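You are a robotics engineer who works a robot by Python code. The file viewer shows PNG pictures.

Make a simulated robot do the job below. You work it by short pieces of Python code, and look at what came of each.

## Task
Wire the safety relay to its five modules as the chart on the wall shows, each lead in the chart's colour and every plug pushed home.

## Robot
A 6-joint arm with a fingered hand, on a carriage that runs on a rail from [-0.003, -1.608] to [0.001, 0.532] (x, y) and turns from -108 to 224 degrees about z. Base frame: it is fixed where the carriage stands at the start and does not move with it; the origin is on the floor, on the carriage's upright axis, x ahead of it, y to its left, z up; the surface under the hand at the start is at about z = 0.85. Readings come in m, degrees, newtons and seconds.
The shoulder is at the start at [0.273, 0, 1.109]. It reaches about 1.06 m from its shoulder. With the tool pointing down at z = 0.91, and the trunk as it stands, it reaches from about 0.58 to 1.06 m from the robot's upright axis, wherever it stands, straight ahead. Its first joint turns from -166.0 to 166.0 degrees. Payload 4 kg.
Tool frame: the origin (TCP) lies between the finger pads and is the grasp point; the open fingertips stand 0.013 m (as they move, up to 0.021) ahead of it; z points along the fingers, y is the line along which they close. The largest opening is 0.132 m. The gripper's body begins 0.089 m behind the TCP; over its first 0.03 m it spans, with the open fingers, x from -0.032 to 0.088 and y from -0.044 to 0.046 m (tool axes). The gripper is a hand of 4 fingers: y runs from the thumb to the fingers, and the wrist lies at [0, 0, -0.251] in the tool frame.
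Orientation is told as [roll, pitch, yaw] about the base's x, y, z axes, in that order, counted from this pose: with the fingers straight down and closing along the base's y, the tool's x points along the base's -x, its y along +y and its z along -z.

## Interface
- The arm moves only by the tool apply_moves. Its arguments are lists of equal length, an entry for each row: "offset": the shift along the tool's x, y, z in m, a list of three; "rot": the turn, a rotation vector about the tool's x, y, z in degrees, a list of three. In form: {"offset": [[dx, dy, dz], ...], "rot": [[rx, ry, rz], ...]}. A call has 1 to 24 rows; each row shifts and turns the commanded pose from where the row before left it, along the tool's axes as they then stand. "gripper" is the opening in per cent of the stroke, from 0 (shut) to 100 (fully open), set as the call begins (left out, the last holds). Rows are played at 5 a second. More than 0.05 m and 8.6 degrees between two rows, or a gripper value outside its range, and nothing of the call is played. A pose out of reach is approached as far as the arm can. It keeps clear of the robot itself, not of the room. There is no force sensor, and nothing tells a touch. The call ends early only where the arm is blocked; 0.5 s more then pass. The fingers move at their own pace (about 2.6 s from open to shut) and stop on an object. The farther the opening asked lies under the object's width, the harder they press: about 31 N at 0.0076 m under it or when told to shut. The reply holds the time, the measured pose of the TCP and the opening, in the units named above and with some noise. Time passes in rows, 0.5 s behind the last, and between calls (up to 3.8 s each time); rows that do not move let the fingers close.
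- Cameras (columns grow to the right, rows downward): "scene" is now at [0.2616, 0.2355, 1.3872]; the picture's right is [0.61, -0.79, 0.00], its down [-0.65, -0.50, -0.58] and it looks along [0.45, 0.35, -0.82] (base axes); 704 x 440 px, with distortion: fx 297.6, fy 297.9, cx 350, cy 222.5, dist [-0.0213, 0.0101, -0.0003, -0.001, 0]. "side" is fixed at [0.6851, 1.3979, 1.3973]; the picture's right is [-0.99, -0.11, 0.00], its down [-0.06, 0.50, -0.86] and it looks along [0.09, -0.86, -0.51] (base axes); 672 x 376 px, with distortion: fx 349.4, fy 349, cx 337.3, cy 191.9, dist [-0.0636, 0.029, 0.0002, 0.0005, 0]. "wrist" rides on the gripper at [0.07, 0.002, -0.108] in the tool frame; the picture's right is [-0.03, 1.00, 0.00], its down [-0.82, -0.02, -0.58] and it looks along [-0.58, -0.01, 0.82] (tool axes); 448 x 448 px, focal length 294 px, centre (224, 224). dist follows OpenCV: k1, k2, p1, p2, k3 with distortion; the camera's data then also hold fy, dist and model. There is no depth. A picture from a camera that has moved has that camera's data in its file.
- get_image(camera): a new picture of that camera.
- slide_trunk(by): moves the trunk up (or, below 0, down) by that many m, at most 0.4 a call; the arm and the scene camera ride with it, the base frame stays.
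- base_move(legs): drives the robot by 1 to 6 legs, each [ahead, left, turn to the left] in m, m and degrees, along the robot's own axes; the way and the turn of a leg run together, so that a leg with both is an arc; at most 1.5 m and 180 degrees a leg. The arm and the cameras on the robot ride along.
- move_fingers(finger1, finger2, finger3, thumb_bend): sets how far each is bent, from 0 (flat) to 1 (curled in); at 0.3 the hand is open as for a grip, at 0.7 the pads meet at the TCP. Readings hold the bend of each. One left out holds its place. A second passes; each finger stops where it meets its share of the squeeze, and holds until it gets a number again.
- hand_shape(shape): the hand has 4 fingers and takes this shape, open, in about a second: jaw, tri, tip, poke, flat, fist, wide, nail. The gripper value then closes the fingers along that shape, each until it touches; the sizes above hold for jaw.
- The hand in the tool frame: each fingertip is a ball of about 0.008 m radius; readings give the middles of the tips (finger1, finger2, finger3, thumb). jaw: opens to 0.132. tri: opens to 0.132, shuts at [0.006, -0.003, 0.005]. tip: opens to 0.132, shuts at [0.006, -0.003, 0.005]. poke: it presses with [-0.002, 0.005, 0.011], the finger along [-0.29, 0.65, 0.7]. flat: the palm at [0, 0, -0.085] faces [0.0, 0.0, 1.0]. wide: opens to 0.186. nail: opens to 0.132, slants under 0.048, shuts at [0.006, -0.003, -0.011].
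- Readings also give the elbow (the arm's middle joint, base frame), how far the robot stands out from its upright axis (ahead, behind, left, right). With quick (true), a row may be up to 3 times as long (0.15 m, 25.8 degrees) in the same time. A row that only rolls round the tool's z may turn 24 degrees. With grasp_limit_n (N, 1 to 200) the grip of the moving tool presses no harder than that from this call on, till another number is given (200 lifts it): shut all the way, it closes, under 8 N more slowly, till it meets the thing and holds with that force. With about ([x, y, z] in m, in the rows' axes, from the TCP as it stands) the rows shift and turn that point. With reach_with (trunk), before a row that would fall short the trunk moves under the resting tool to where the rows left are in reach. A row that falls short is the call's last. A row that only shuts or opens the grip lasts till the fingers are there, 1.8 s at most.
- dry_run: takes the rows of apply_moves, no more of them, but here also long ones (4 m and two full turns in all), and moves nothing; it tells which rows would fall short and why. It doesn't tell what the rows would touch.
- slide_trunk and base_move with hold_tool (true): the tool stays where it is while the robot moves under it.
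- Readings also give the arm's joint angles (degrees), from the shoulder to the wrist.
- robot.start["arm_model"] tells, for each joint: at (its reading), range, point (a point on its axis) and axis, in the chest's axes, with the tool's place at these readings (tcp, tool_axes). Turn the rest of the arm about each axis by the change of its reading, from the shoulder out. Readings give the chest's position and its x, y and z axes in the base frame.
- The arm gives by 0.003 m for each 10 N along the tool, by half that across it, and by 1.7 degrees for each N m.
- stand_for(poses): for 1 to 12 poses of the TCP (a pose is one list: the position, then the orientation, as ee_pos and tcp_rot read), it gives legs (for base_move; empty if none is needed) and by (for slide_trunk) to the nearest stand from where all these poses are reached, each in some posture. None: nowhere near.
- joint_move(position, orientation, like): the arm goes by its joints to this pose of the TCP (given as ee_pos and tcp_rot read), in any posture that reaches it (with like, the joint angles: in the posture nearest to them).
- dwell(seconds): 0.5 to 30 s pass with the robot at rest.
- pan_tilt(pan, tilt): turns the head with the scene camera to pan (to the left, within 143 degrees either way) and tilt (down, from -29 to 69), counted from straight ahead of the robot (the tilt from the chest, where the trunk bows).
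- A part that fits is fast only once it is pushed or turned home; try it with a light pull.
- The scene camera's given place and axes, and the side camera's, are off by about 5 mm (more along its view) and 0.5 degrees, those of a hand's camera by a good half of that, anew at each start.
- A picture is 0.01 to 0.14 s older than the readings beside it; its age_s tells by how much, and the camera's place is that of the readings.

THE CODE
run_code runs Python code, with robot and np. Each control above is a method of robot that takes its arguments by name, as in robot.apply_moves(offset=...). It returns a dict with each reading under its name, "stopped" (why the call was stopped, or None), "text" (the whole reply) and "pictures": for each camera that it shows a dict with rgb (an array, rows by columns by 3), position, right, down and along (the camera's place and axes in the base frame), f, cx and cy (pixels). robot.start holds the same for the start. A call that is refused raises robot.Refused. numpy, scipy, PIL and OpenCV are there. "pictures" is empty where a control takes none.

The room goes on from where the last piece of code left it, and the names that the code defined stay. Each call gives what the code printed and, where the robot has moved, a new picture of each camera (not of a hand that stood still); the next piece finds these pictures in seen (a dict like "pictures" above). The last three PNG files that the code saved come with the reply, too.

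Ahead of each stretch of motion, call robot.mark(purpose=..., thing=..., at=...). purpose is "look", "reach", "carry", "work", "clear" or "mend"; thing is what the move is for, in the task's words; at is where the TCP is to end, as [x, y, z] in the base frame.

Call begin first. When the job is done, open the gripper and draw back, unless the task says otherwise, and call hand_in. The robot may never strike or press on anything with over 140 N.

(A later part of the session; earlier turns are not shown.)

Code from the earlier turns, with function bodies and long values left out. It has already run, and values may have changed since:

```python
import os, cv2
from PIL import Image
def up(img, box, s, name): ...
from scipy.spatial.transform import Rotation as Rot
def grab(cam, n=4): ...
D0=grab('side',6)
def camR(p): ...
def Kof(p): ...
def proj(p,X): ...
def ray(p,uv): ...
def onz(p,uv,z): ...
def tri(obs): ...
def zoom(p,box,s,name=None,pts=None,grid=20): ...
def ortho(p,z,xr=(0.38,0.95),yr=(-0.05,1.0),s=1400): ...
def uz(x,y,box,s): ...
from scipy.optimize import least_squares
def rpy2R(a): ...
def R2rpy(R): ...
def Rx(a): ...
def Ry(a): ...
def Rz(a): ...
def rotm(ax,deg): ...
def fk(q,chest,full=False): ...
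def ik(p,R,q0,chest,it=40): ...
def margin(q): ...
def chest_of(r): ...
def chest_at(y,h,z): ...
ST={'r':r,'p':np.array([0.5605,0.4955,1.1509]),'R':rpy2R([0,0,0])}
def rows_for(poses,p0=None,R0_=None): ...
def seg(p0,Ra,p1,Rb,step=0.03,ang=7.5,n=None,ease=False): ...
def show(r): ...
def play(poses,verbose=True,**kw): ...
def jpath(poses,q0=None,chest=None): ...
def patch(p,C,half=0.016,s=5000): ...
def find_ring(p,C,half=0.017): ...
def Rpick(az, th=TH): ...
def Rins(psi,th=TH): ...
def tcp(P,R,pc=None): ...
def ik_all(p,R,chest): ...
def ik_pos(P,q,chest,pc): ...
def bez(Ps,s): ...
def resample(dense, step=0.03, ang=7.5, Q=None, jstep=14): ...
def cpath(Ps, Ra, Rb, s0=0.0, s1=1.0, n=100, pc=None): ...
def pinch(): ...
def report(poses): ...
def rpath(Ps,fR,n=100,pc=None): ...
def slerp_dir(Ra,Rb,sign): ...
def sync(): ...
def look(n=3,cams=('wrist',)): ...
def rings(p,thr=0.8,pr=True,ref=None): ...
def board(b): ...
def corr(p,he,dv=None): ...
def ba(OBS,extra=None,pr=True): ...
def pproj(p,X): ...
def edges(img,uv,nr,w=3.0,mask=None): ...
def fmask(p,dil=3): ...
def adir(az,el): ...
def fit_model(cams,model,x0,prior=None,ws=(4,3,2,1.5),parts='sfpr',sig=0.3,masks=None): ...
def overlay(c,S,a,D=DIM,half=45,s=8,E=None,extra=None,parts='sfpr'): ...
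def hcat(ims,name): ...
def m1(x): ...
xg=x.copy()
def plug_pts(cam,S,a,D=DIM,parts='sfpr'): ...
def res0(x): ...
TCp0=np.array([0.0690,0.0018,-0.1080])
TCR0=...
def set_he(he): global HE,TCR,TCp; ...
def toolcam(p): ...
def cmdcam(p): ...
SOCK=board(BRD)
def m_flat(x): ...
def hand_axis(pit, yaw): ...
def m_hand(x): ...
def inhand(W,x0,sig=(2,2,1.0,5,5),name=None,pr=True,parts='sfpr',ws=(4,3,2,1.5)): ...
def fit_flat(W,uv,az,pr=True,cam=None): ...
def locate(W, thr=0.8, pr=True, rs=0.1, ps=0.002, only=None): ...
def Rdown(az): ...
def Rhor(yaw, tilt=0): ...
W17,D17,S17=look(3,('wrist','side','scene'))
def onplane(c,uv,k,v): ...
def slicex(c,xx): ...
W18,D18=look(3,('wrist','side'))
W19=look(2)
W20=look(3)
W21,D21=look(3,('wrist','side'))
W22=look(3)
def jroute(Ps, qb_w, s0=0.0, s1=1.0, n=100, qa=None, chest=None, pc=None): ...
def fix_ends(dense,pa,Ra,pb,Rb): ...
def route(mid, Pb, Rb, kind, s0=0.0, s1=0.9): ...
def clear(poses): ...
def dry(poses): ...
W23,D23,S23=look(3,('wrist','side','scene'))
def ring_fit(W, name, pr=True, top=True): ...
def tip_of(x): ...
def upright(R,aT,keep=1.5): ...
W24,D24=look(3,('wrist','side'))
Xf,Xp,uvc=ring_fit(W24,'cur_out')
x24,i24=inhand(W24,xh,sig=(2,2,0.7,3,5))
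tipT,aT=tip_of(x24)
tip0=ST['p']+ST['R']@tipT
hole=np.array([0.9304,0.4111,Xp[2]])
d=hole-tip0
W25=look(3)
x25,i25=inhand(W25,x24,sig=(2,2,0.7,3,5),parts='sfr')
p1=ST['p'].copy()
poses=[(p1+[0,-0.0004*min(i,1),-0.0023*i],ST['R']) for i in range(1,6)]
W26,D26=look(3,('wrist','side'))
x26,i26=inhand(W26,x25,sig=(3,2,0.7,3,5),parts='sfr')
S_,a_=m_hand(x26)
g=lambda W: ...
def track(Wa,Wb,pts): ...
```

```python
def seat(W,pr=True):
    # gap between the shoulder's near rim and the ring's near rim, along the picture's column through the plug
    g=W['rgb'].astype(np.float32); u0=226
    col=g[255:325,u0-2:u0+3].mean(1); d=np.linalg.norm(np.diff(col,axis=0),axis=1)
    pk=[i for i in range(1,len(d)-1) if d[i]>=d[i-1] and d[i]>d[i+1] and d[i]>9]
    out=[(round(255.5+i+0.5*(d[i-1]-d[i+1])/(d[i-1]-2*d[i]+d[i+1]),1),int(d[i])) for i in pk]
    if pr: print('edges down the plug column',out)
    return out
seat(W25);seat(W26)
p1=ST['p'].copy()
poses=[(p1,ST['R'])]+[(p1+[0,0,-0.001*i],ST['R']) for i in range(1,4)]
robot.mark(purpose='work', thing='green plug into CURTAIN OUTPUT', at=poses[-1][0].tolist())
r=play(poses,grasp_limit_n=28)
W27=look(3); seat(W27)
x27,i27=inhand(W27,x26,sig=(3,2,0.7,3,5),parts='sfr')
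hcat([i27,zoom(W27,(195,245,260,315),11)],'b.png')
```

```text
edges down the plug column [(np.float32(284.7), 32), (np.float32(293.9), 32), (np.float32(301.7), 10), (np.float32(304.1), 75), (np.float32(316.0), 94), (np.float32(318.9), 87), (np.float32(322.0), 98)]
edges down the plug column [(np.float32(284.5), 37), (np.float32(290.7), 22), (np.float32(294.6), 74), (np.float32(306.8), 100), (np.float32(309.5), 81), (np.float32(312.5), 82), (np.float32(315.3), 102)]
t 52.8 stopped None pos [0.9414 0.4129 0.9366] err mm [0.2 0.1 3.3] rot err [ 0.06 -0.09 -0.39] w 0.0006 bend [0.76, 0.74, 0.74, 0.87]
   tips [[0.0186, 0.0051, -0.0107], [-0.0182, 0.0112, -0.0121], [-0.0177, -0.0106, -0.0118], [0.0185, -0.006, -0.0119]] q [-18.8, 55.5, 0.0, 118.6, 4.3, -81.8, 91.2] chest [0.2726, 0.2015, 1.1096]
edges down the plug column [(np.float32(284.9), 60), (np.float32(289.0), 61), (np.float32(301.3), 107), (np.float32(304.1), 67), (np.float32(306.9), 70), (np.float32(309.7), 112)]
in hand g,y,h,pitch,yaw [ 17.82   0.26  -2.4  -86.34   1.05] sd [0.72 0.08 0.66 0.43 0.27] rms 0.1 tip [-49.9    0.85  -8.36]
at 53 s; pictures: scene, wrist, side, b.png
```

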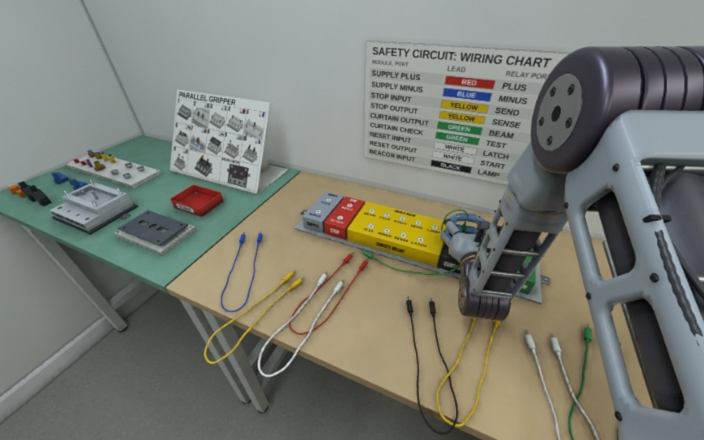

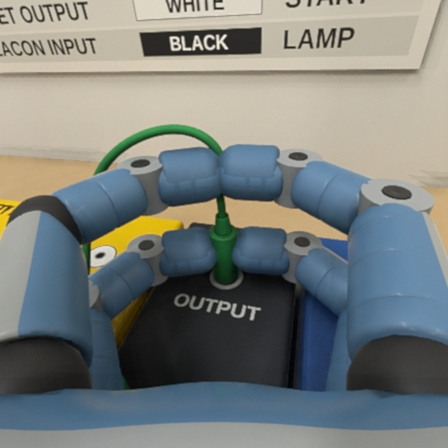

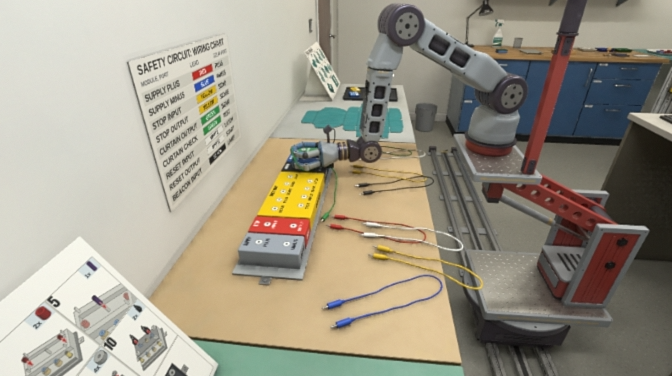

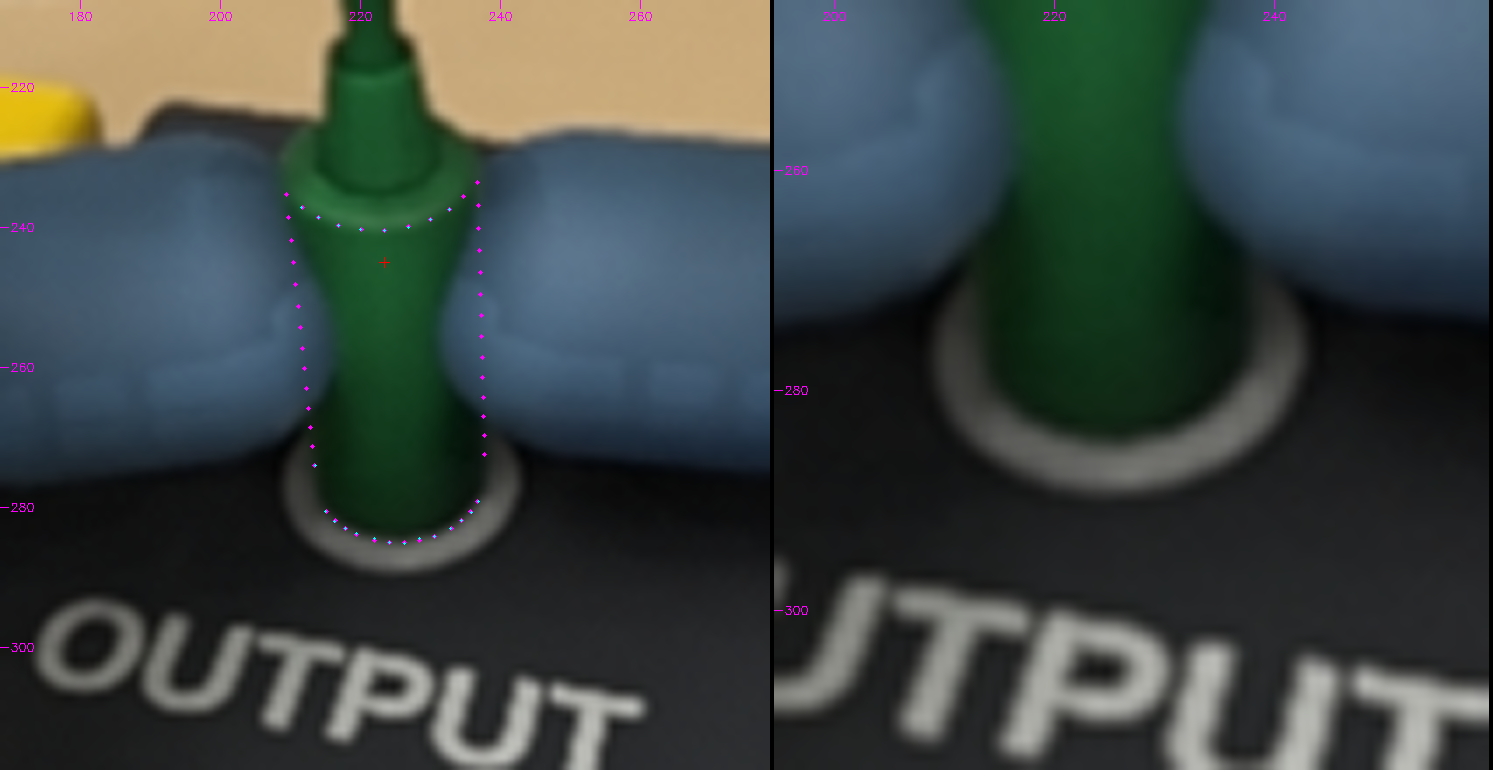

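```python
def lag(W):
    st=W['st']; pp,RR=fk(np.array(st['joint angles']),chest_of(st)); P,R=W['cmd']
    v=np.mean([(pp-P)*1e3,(st['ee_pos']-P)*1e3,(W['position']-(P+R@TCp0))*1e3-[0.6,0,0.9]],0); print('lag mm',v.round(1)); return v
lag(W26);lag(W27)
p1=ST['p'].copy()
robot.mark(purpose='work', thing='green plug in CURTAIN OUTPUT, press and light pull', at=(p1+[0,0,0.0052]).tolist())
r=play([(p1+[0,0,-0.0012],ST['R']),(p1+[0,0,-0.0012],ST['R']),(p1+[0,0,0.002],ST['R']),(p1+[0,0,0.0052],ST['R'])])
W28=look(3); seat(W28); lag(W28)
hcat([zoom(W27,(195,245,260,315),9),zoom(W28,(195,245,260,315),9)],'b.png')
```

```text
lag mm [ 0.1 -0.1  4.5]
lag mm [ 0.3 -0.2  3.4]
t 53.9 stopped None pos [0.9418 0.4128 0.9362] err mm [ 0.6  0.  -2.3] rot err [ 0.02  0.13 -0.39] w 0.0006 bend [0.76, 0.74, 0.74, 0.87]
   tips [[0.0186, 0.0051, -0.0107], [-0.0182, 0.0112, -0.0121], [-0.0175, -0.0105, -0.0126], [0.0185, -0.006, -0.0119]] q [-18.8, 55.3, 0.0, 118.8, 4.4, -81.6, 91.2] chest [0.273, 0.2016, 1.1094]
edges down the plug column [(np.float32(285.5), 65), (np.float32(289.6), 70), (np.float32(301.8), 97), (np.float32(304.5), 79), (np.float32(307.5), 78), (np.float32(310.3), 101)]
lag mm [-0.  -0.1 -1.6]
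at 54 s; pictures: scene, wrist, side, b.png
```

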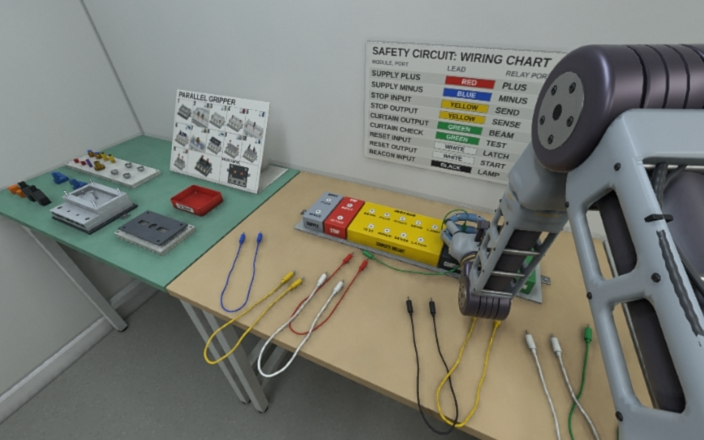

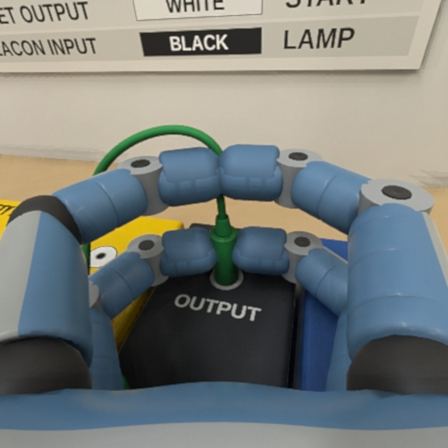

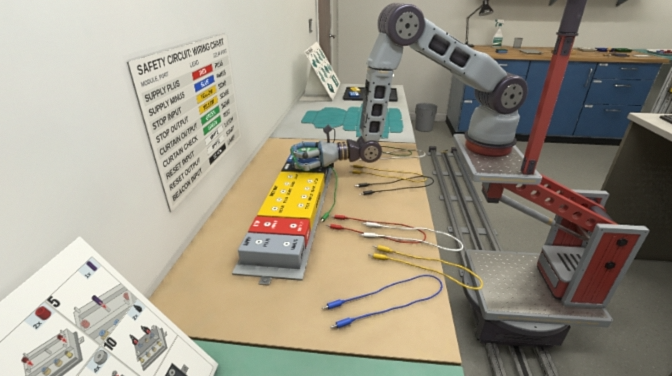

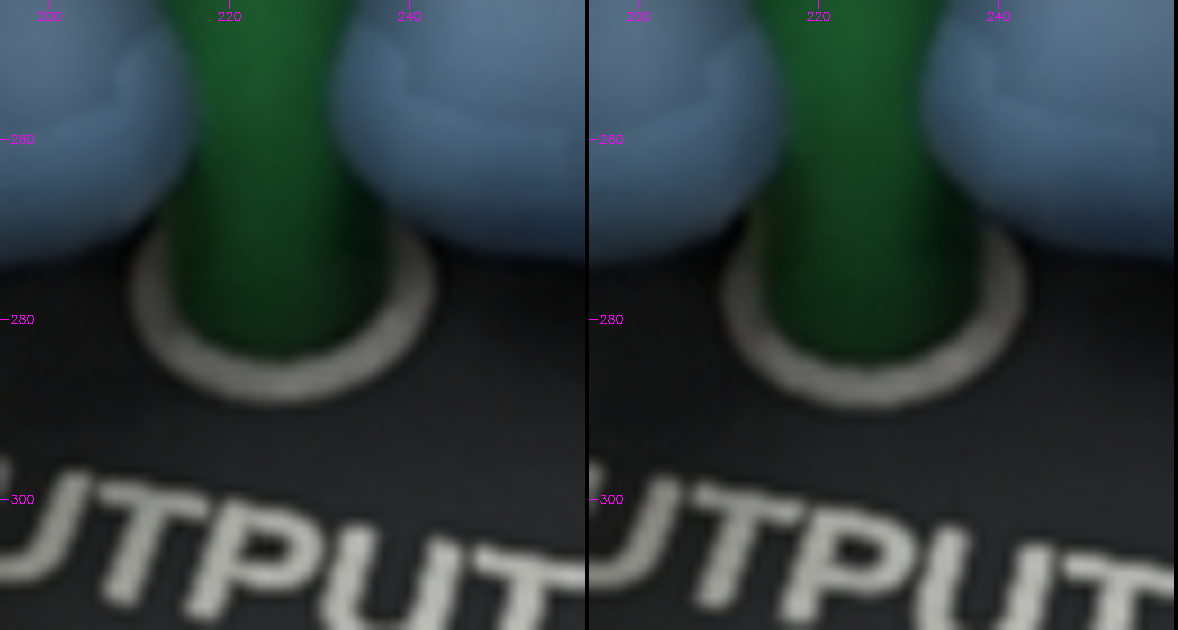

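```python
p1=ST['p']+[0,0,-0.0016]; R=ST['R']; zb=-R[:,2]
robot.mark(purpose='clear', thing='green plug in CURTAIN OUTPUT', at=(p1+0.05*zb+[0,0,0.035]).tolist())
poses=[(p1,R)]*3+[(p1+0.006*zb+[0,0,0.001],R),(p1+0.018*zb+[0,0,0.005],R),(p1+0.034*zb+[0,0,0.016],R),(p1+0.05*zb+[0,0,0.035],R)]
r=play(poses,gripper=17)
W29,D29,S29=look(3,('wrist','side','scene'))
zoom(D29,(260,120,400,250),8,'a.png')
zoom(S29,(330,190,490,300),8,'b.png')
```

```text
t 55.8 stopped None pos [0.8932 0.4    0.9744] err mm [0.2 0.2 0.3] rot err [ 0.04  0.12 -0.29] w 0.0233 bend [0.69, 0.68, 0.68, 0.53]
   tips [[0.0173, 0.0186, -0.011], [-0.0174, 0.0201, -0.0114], [-0.0179, -0.0185, -0.0094], [0.0186, -0.0191, -0.0104]] q [-19.3, 48.7, 0.0, 129.0, 4.9, -85.1, 91.4] chest [0.2727, 0.2015, 1.1096]
at 56 s; pictures: scene, wrist, side, a.png, b.png
```

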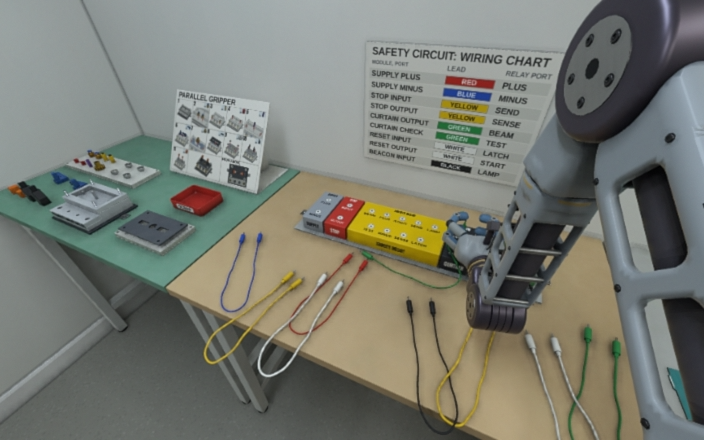

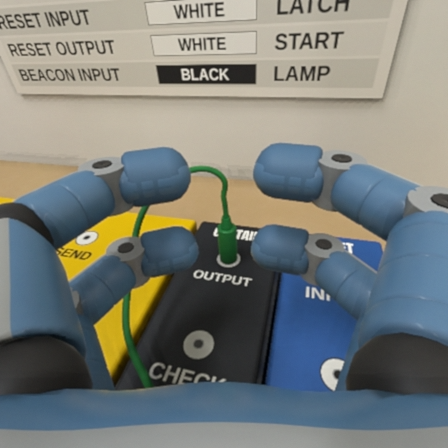

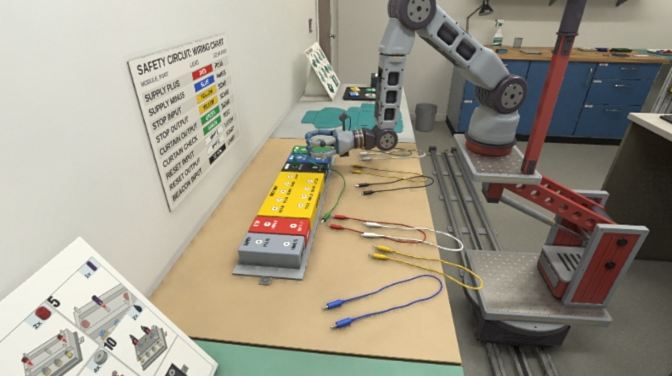

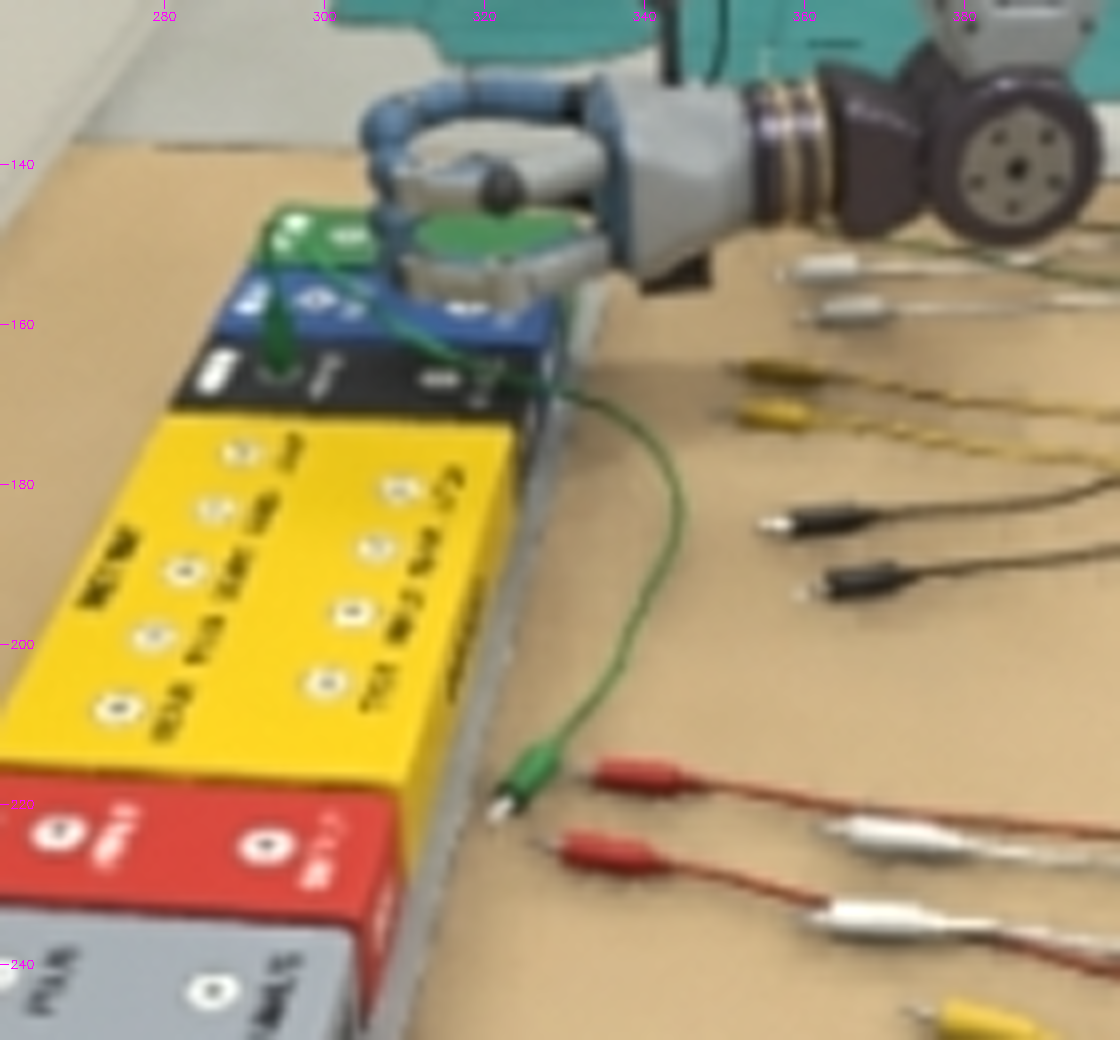

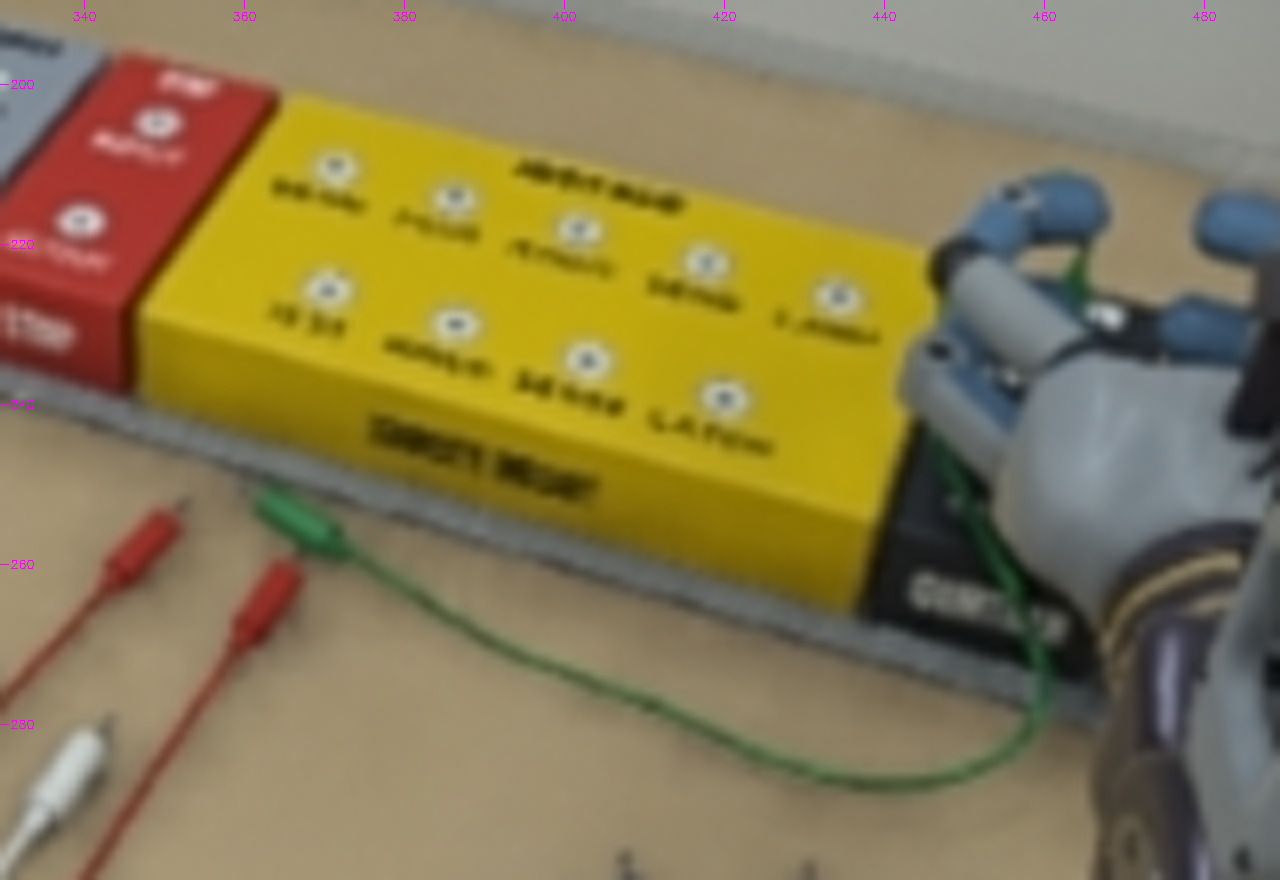

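```python
def calib_cam(p,pts,uvs,pr=True):
    def cam(d):
        q=dict(p); q['position']=p['position']+camR(p)@d[:3]*1e-3; q['R']=camR(p)@Rot.from_rotvec(np.radians(d[3:])).as_matrix(); return q
    s=least_squares(lambda d:np.r_[(proj(cam(d),pts)-uvs).ravel()/0.25,d[:3]/np.array([5,5,8]),d[3:]/0.5],np.zeros(6),loss='soft_l1')
    if pr: print('cam corr',s.x.round(2),'rms',(0.25*np.sqrt(np.mean(s.fun[:-6]**2))).round(2))
    return s.x
def apply_c(p,d):
    q=dict(p); q['position']=p['position']+camR(p)@d[:3]*1e-3; q['R']=camR(p)@Rot.from_rotvec(np.radians(d[3:])).as_matrix(); return q
def auto_cal(p,d0,thr=0.6):
    q=apply_c(p,d0); P=[];U=[]
    for k,C in SOCK.items():
        f=find_ring(q,C,half=0.019)
        if f and f['score']>thr: P.append(C);U.append(proj(q,f['ring'])[0])
    return np.array(P),np.array(U)
P,U=auto_cal(D0,np.zeros(6),0.5); print(len(P))
P=np.r_[P,[xg[:3]*1e-3]]; U=np.r_[U,[[334.6,198.6]]]
CD=calib_cam(D0,P,U)
P,U=auto_cal(S29,np.zeros(6)); print(len(P)); CS=calib_cam(S29,P,U)
def cc(p): return apply_c(p,CD if p['cam']=='side' else CS)
def curve3d(pa,ua,pb,ub):
    # match each point of polyline ua (camera pa) with polyline ub (camera pb)
    ub=np.array(ub,float); t=np.linspace(0,len(ub)-1,400); ubd=np.c_[np.interp(t,np.arange(len(ub)),ub[:,0]),np.interp(t,np.arange(len(ub)),ub[:,1])]
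    db=ray(pb,ubd); out=[]
    for u in ua:
        da=ray(pa,u)[0]; n=np.cross(da,db); e=np.abs(n@(pb['position']-pa['position']))/np.linalg.norm(n,axis=1); j=e.argmin()
        out.append(np.r_[tri([(pa,np.array(u)),(pb,ubd[j])])[0],e[j]])
    return np.array(out)
ua=[uz(*v,(330,190),8) for v in [(262,497),(335,543),(420,603),(520,658),(640,700),(760,757),(880,785),(990,765),(1042,700),(1025,600),(975,520)]]
ub=[uz(*v,(260,120),8) for v in [(495,812),(510,795),(555,750),(610,680),(645,600),(678,520),(672,470),(640,425),(580,395),(500,378),(430,350)]]
print(curve3d(cc(S29),ua,cc(D29),ub))
Image.fromarray(ortho(cc(S29),0.855,xr=(0.6,0.87),yr=(0.28,0.72),s=3000)).save('a.png')
```

```text
18
cam corr [ 1.71 -0.13 -5.23 -0.05 -0.08  0.31] rms 0.09
13
cam corr [-4.2   0.26  2.61  0.29 -0.17  0.3 ] rms 0.07
[[0.8088 0.6367 0.8571 0.    ]
 [0.7884 0.6036 0.8682 0.    ]
 [0.7921 0.5752 0.8493 0.    ]
 [0.7817 0.5388 0.8505 0.0001]
 [0.7746 0.4994 0.8567 0.0001]
 [0.7727 0.4615 0.8508 0.0001]
 [0.7693 0.4268 0.8591 0.0001]
 [0.7799 0.3994 0.8696 0.    ]
 [0.7996 0.3902 0.8812 0.0002]
 [0.8226 0.4016 0.8956 0.0001]
 [0.8359 0.4209 0.9084 0.0001]]
at 56 s; pictures: a.png
```

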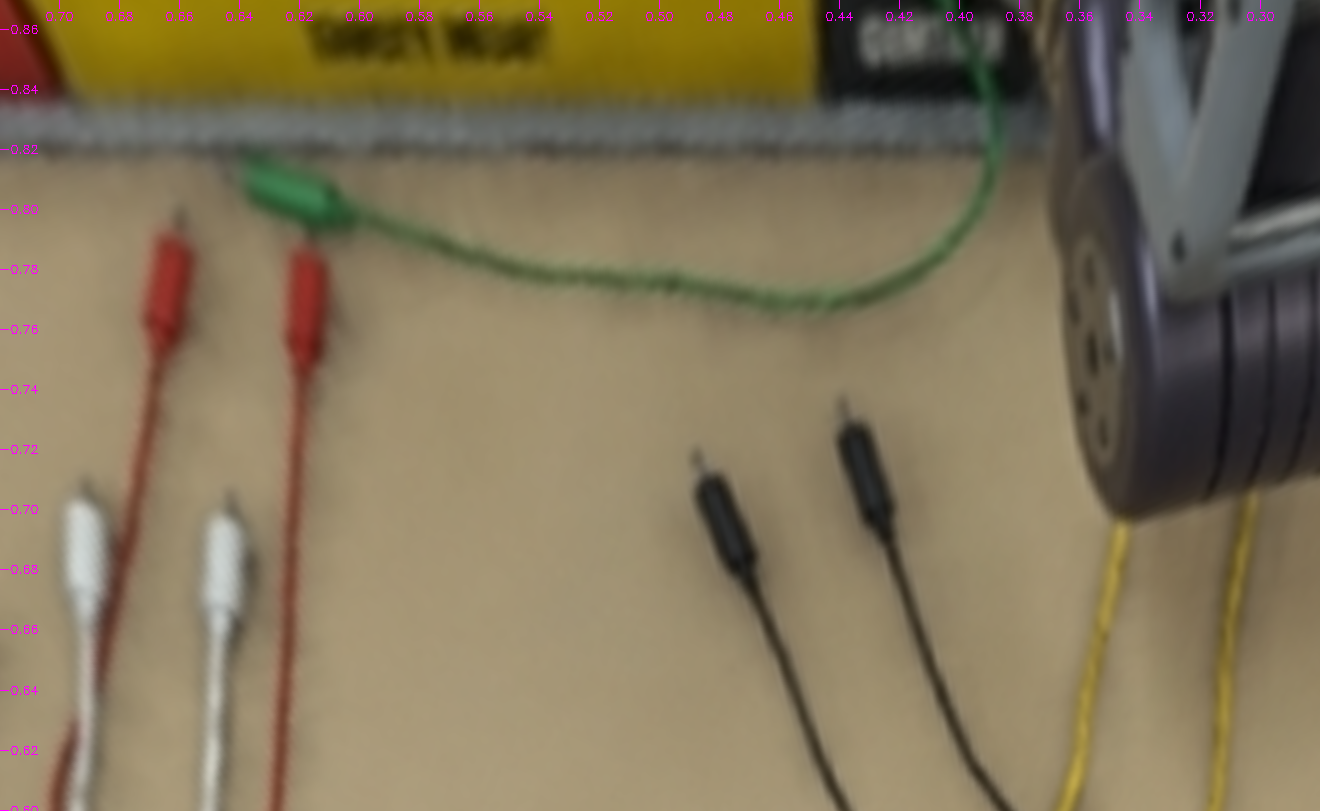

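```python
Rb=Rdown(0); Pb=np.array([0.803,0.393,0.925])
poses,sol=route([[0.84,0.39,0.985],[0.80,0.39,0.98]],Pb,Rb,'pos'); Q=report(poses); clear(poses)
robot.mark(purpose='mend', thing='cord of the green lead, to draw its plug off the relay', at=poses[-1][0].tolist())
r=play(poses,gripper=20)
W30,D30,S30=look(3,('wrist','side','scene'))
zoom(W30,(0,0,448,448),2,'a.png',grid=50)
zoom(D30,(280,120,400,240),8,'b.png')
```

```text
25 rows; max ik err 1e-05 min margin 14.4 min|j6| 1.0 max dq [0. 3. 0. 3. 1. 6. 7.] q end [-20.  35.   0. 105.  -0.  39. -70.]
  wrist x 0.644 0.785 z min 0.994 j1 min -21.0
  clearance mm [21 25 29 33 38 39 47 49 50 51 51 52 69 71 72 72 69 65 60 55 50 51 45 37 24] x max 0.895
t 61.6 stopped None pos [0.7838 0.3926 0.9162] err mm [-1.2 -0.4 -0.8] rot err [-0.3  0.  -0.2] w 0.0259 bend [0.67, 0.67, 0.67, 0.51]
   tips [[0.0179, 0.0214, -0.0101], [-0.0184, 0.0211, -0.01], [-0.0184, -0.021, -0.0098], [0.019, -0.0212, -0.0116]] q [-20.3, 35.0, 0.0, 105.6, -0.3, 39.4, -69.0] chest [0.2728, 0.2015, 1.1096]
at 62 s; pictures: scene, wrist, side, a.png, b.png
```

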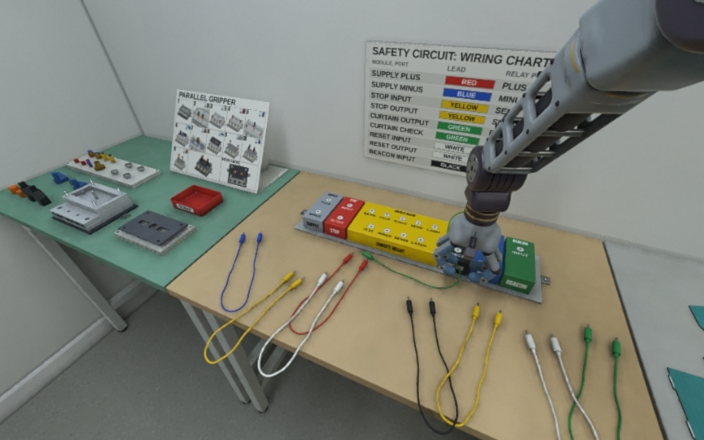

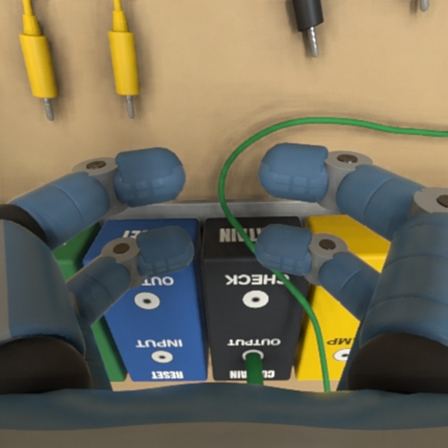

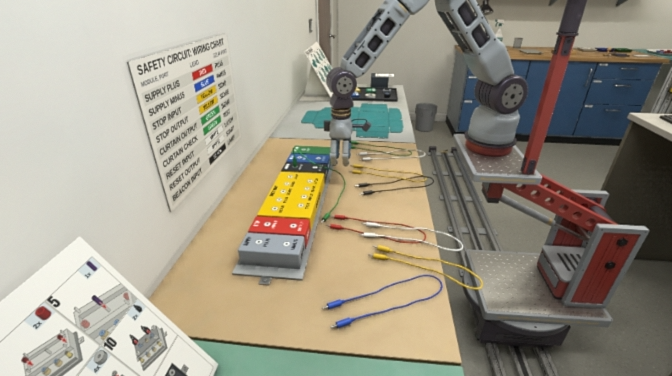

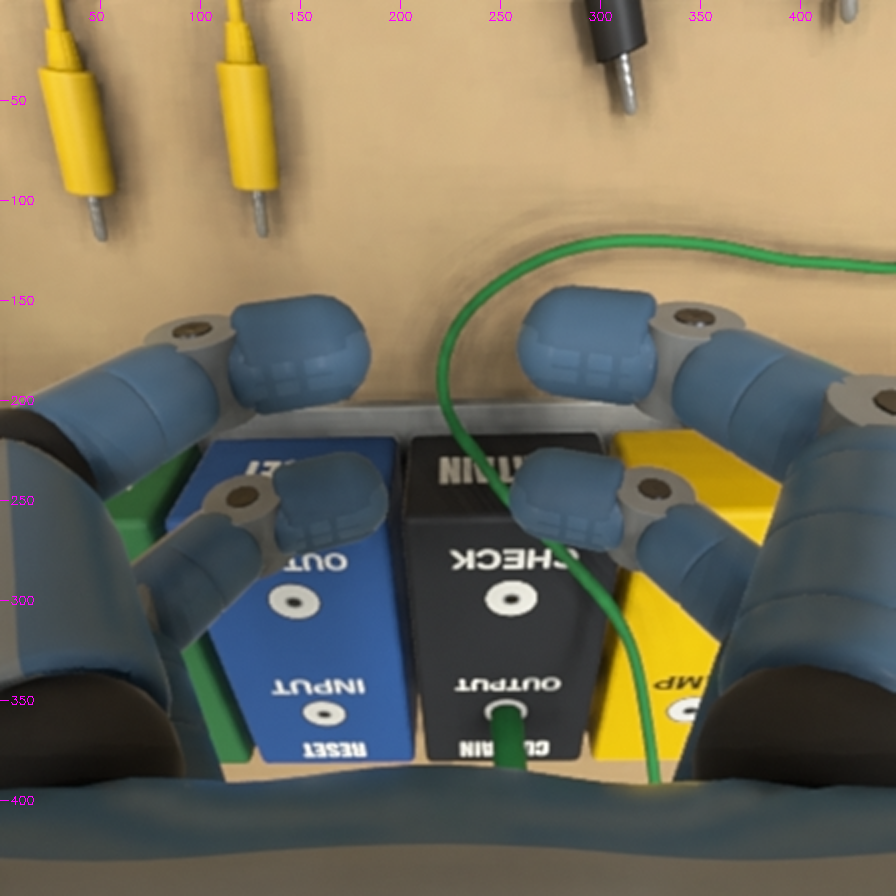

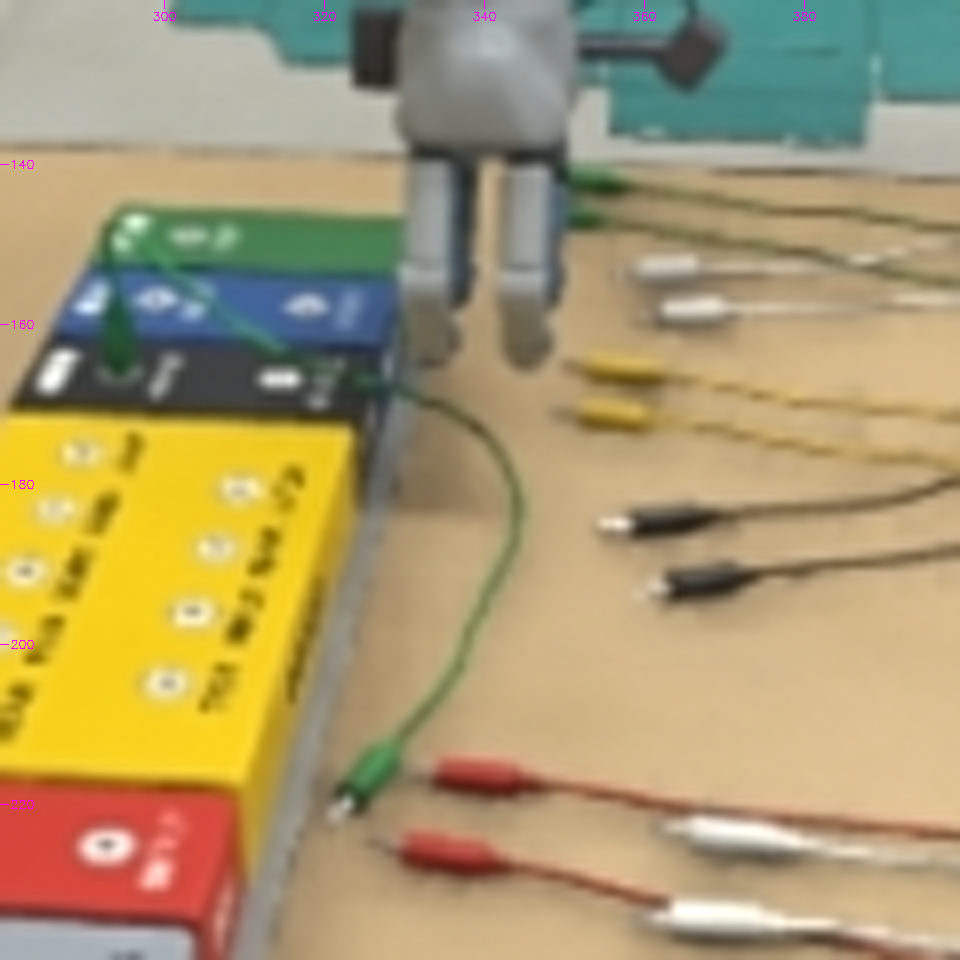

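```python
Pa=np.array([0.803,0.392,0.867])
robot.mark(purpose='mend', thing='cord of the green lead, to draw its plug off the relay', at=tcp(Pa,ST['R']).tolist())
r=play(resample(cpath([pinch(),Pa],ST['R'],ST['R']),step=0.016))
Pb=np.array([0.705,0.395,0.88])
robot.mark(purpose='mend', thing='cord of the green lead, to draw its plug off the relay', at=tcp(Pb,ST['R']).tolist())
poses=[(ST['p'],ST['R'])]*3+resample(cpath([pinch(),[0.78,0.392,0.88],Pb],ST['R'],ST['R']),step=0.014)
r=play(poses,gripper=2,grasp_limit_n=8)
W31,D31,S31=look(3,('wrist','side','scene'))
Image.fromarray(ortho(cc(S31),0.855,xr=(0.6,0.87),yr=(0.28,0.72),s=3000)).save('a.png')
zoom(D31,(280,120,400,240),8,'b.png')
```

```text
t 63.3 stopped None pos [0.7847 0.392  0.8594] err mm [-0.3  0.   0.4] rot err [-0.3  0.  -0.3] w 0.0259 bend [0.67, 0.67, 0.67, 0.51]
   tips [[0.0179, 0.0214, -0.0101], [-0.0184, 0.0211, -0.01], [-0.0184, -0.021, -0.0098], [0.019, -0.0212, -0.0116]] q [-20.2, 40.9, 0.0, 106.1, -0.3, 33.1, -69.0] chest [0.2727, 0.2015, 1.1096]
t 67.2 stopped None pos [0.6868 0.3938 0.8717] err mm [-0.2 -1.2 -0.3] rot err [-0.3  0.  -0.3] w 0.0015 bend [0.74, 0.74, 0.74, 0.6]
   tips [[0.0184, 0.0087, -0.0116], [-0.0179, 0.0092, -0.0107], [-0.0182, -0.009, -0.0095], [0.018, -0.0087, -0.0097]] q [-24.9, 32.4, 0.0, 122.4, -0.4, 25.3, -64.2] chest [0.2728, 0.2016, 1.1095]
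at 67 s; pictures: scene, wrist, side, a.png, b.png
```

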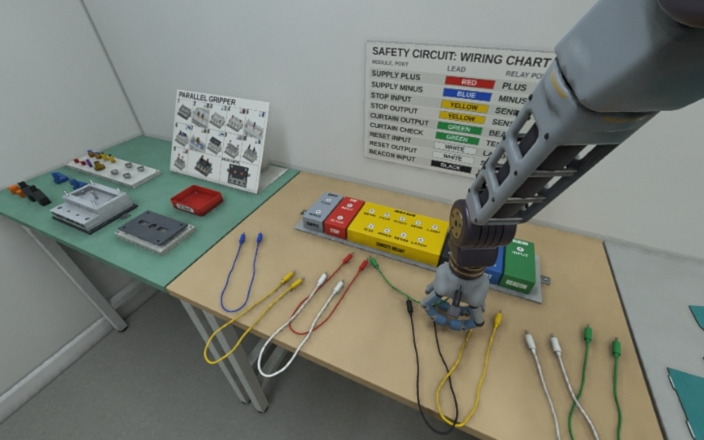

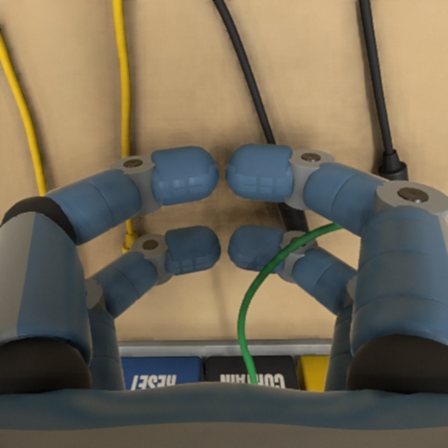

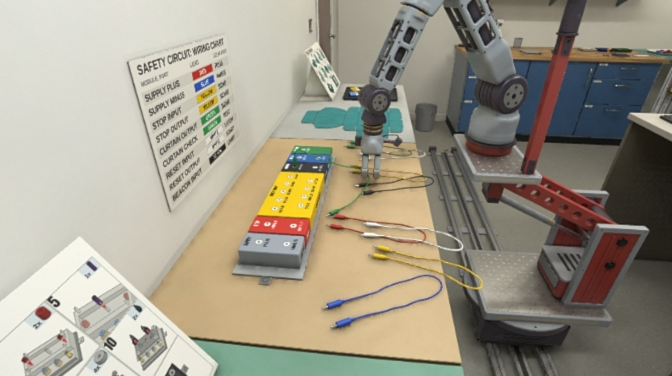

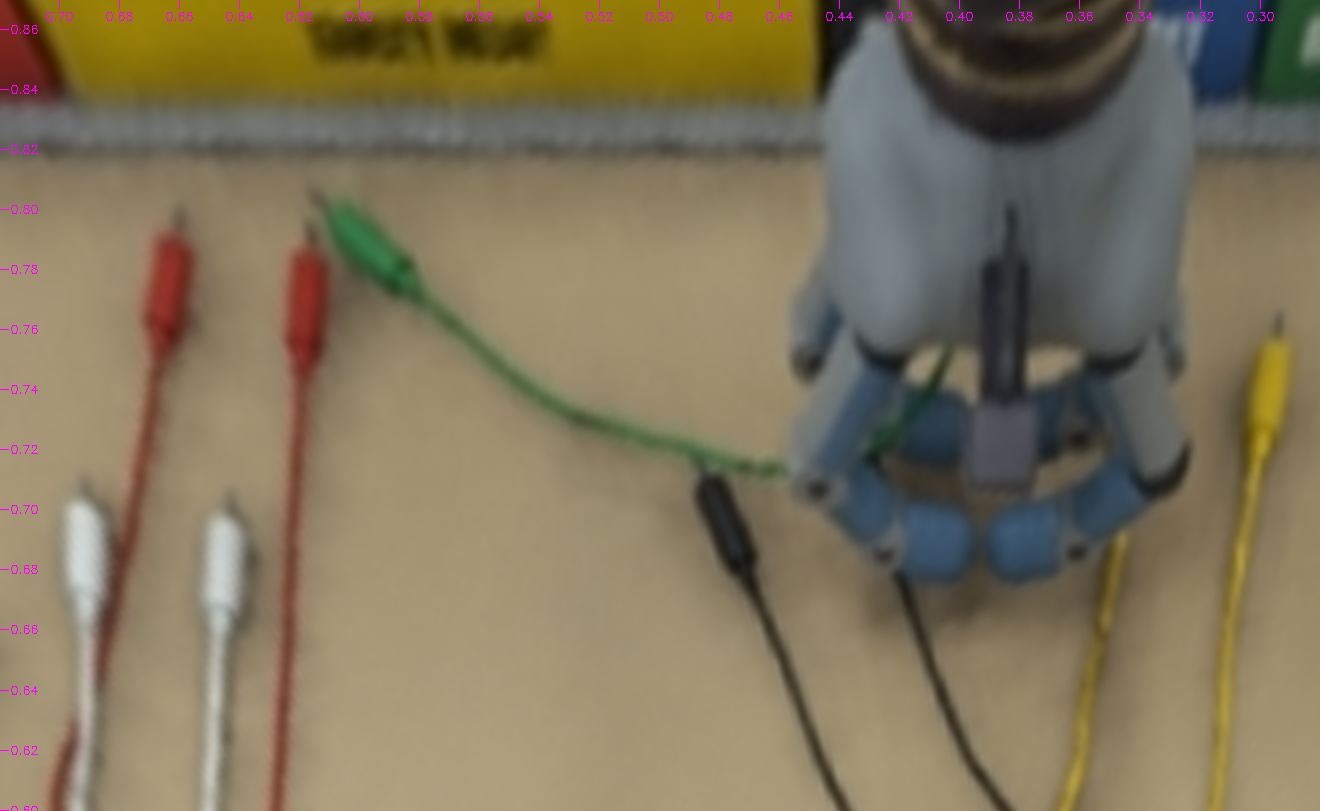

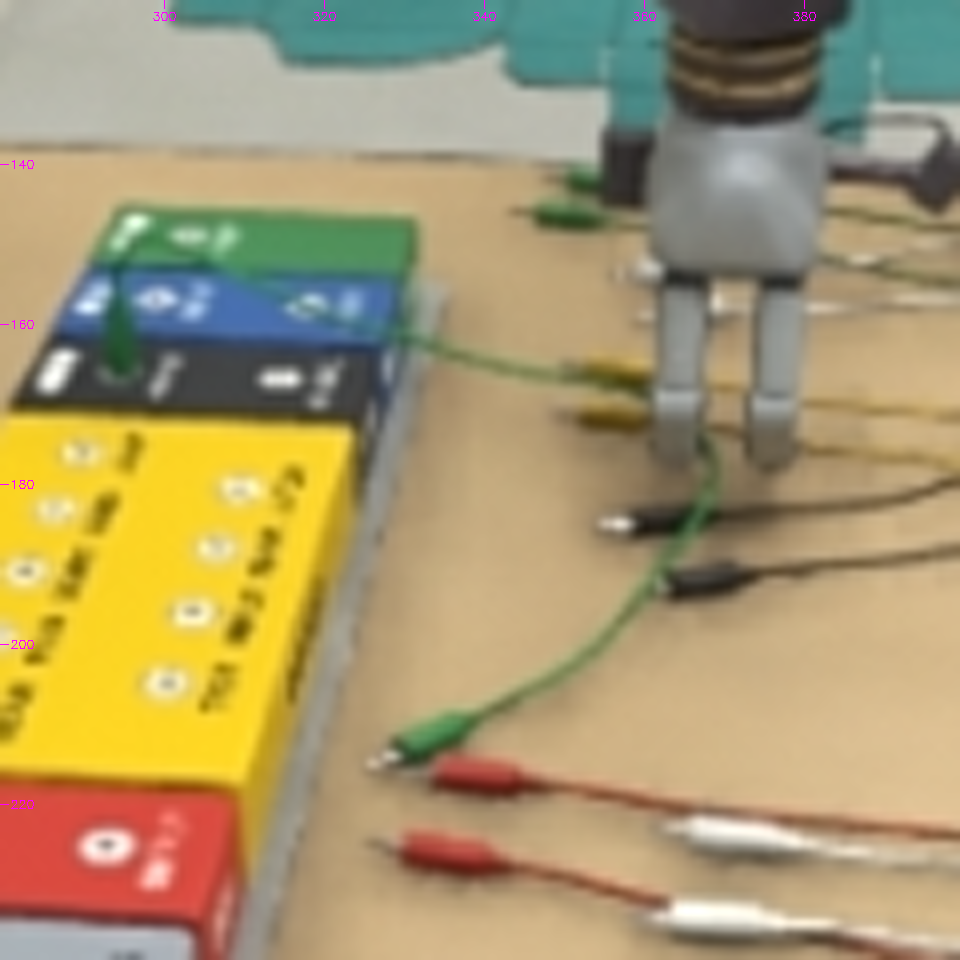

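```python
Pb=np.array([0.642,0.39,0.882])
robot.mark(purpose='mend', thing='cord of the green lead, to draw its plug off the relay', at=tcp(Pb,ST['R']).tolist())
poses=resample(cpath([pinch(),Pb],ST['R'],ST['R']),step=0.014); report(poses)
r=play(poses)
W32,D32,S32=look(3,('wrist','side','scene'))
Image.fromarray(ortho(cc(S32),0.855,xr=(0.6,0.87),yr=(0.28,0.72),s=3000)).save('a.png')
```

```text
7 rows; max ik err 0.0 min margin 14.7 min|j6| 19.8 max dq [1. 1. 0. 2. 0. 1. 1.] q end [-28.  28.   0. 132.  -0.  20. -62.]
  wrist x 0.624 0.682 z min 1.123 j1 min -28.0
t 69.0 stopped None pos [0.6236 0.39   0.874 ] err mm [-0.4  0.   0. ] rot err [-0.3  0.  -0.3] w 0.0015 bend [0.74, 0.74, 0.74, 0.6]
   tips [[0.0184, 0.0087, -0.0116], [-0.0179, 0.0092, -0.0107], [-0.0182, -0.009, -0.0095], [0.018, -0.0087, -0.0097]] q [-28.1, 27.8, 0.0, 132.4, -0.5, 19.9, -60.9] chest [0.2728, 0.2016, 1.1095]
at 69 s; pictures: scene, wrist, side, a.png
```

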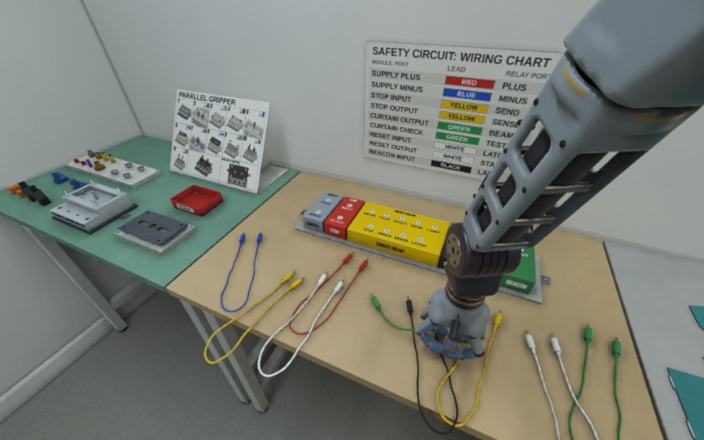

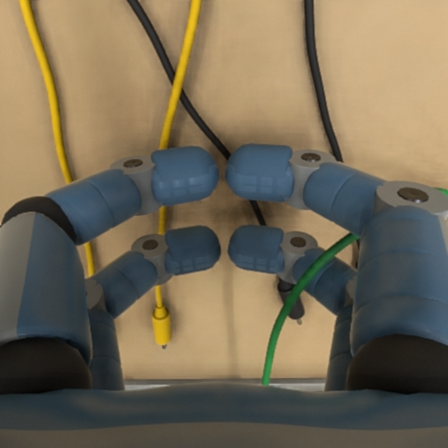

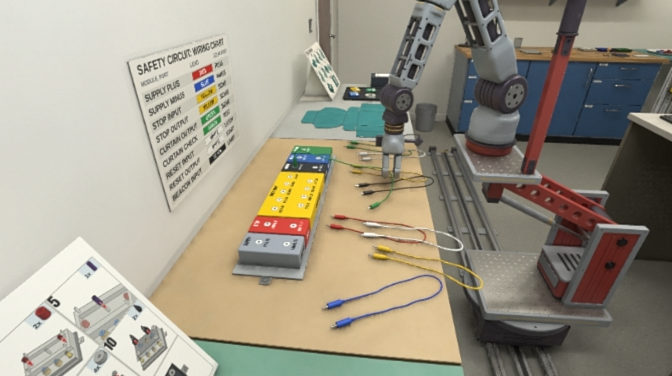

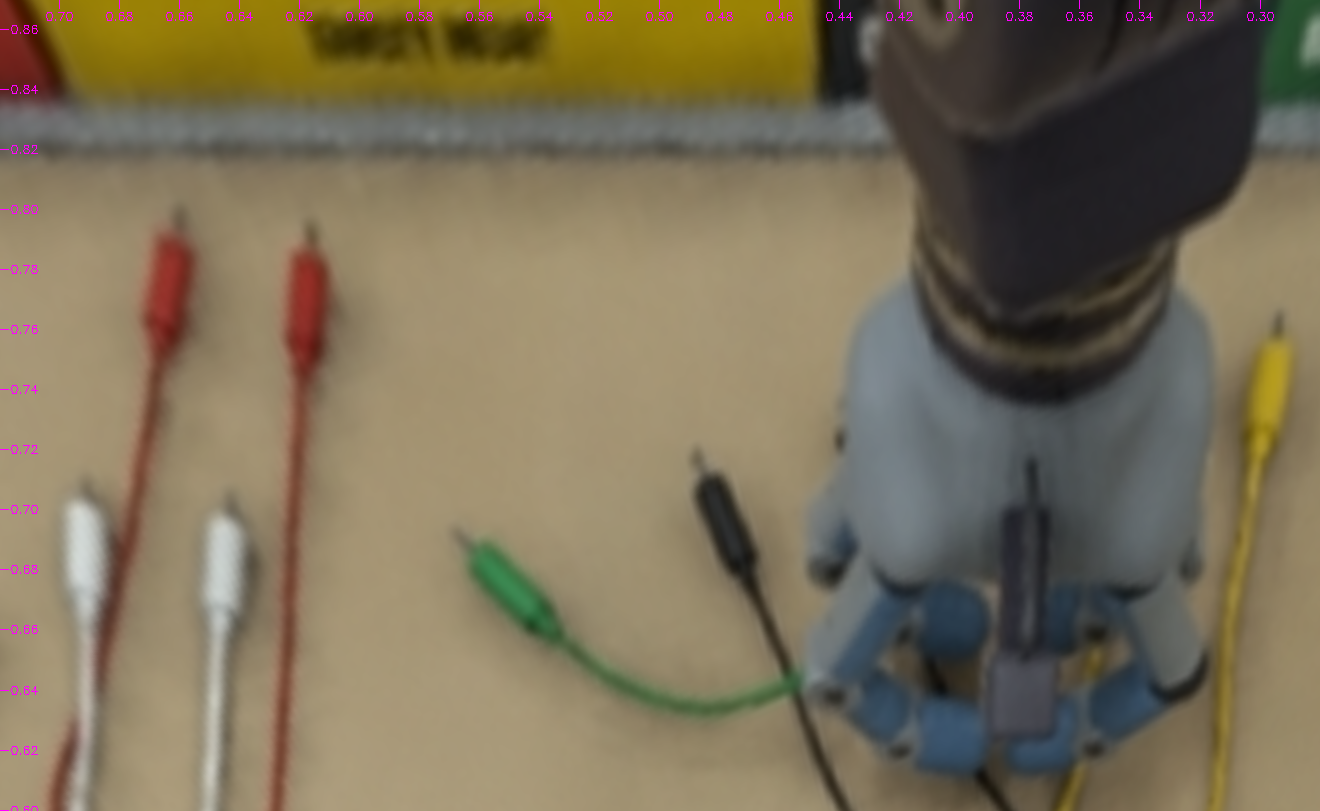

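```python
P0_=pinch(); Pb=np.array([0.655,0.475,0.935])
robot.mark(purpose='clear', thing='cord of the green lead', at=tcp(Pb,Rdown(15)).tolist())
poses=[(ST['p']+[0,0,0.004*i],ST['R']) for i in (1,2,3)]
poses+=resample(cpath([P0_+[0,0,0.012],[0.645,0.44,0.897],Pb],ST['R'],Rdown(15),0.4,1),step=0.016); report(poses)
r=play(poses,gripper=55)
W33,D33,S33=look(3,('wrist','side','scene'))
Image.fromarray(ortho(cc(S33),0.855,xr=(0.58,0.87),yr=(0.28,0.72),s=3000)).save('a.png')
zoom(D33,(280,120,420,240),8,'b.png')
```

```text
11 rows; max ik err 0.0 min margin 14.7 min|j6| 20.4 max dq [2. 1. 0. 2. 0. 2. 3.] q end [-36.  26.   0. 122.  -0.  32. -69.]
  wrist x 0.624 0.638 z min 1.129 j1 min -36.0
t 71.8 stopped None pos [0.6369 0.4695 0.9277] err mm [-0.7 -0.8  0.7] rot err [-0.46  0.19 -0.2 ] w 0.0719 bend [0.48, 0.48, 0.48, 0.48]
   tips [[0.0175, 0.0443, 0.0045], [-0.0178, 0.0448, 0.0051], [-0.0176, -0.0436, 0.0051], [0.0179, -0.0443, 0.0058]] q [-36.2, 25.4, 0.0, 122.1, -0.3, 32.7, -68.1] chest [0.2728, 0.2015, 1.1096]
at 72 s; pictures: scene, wrist, side, a.png, b.png
```

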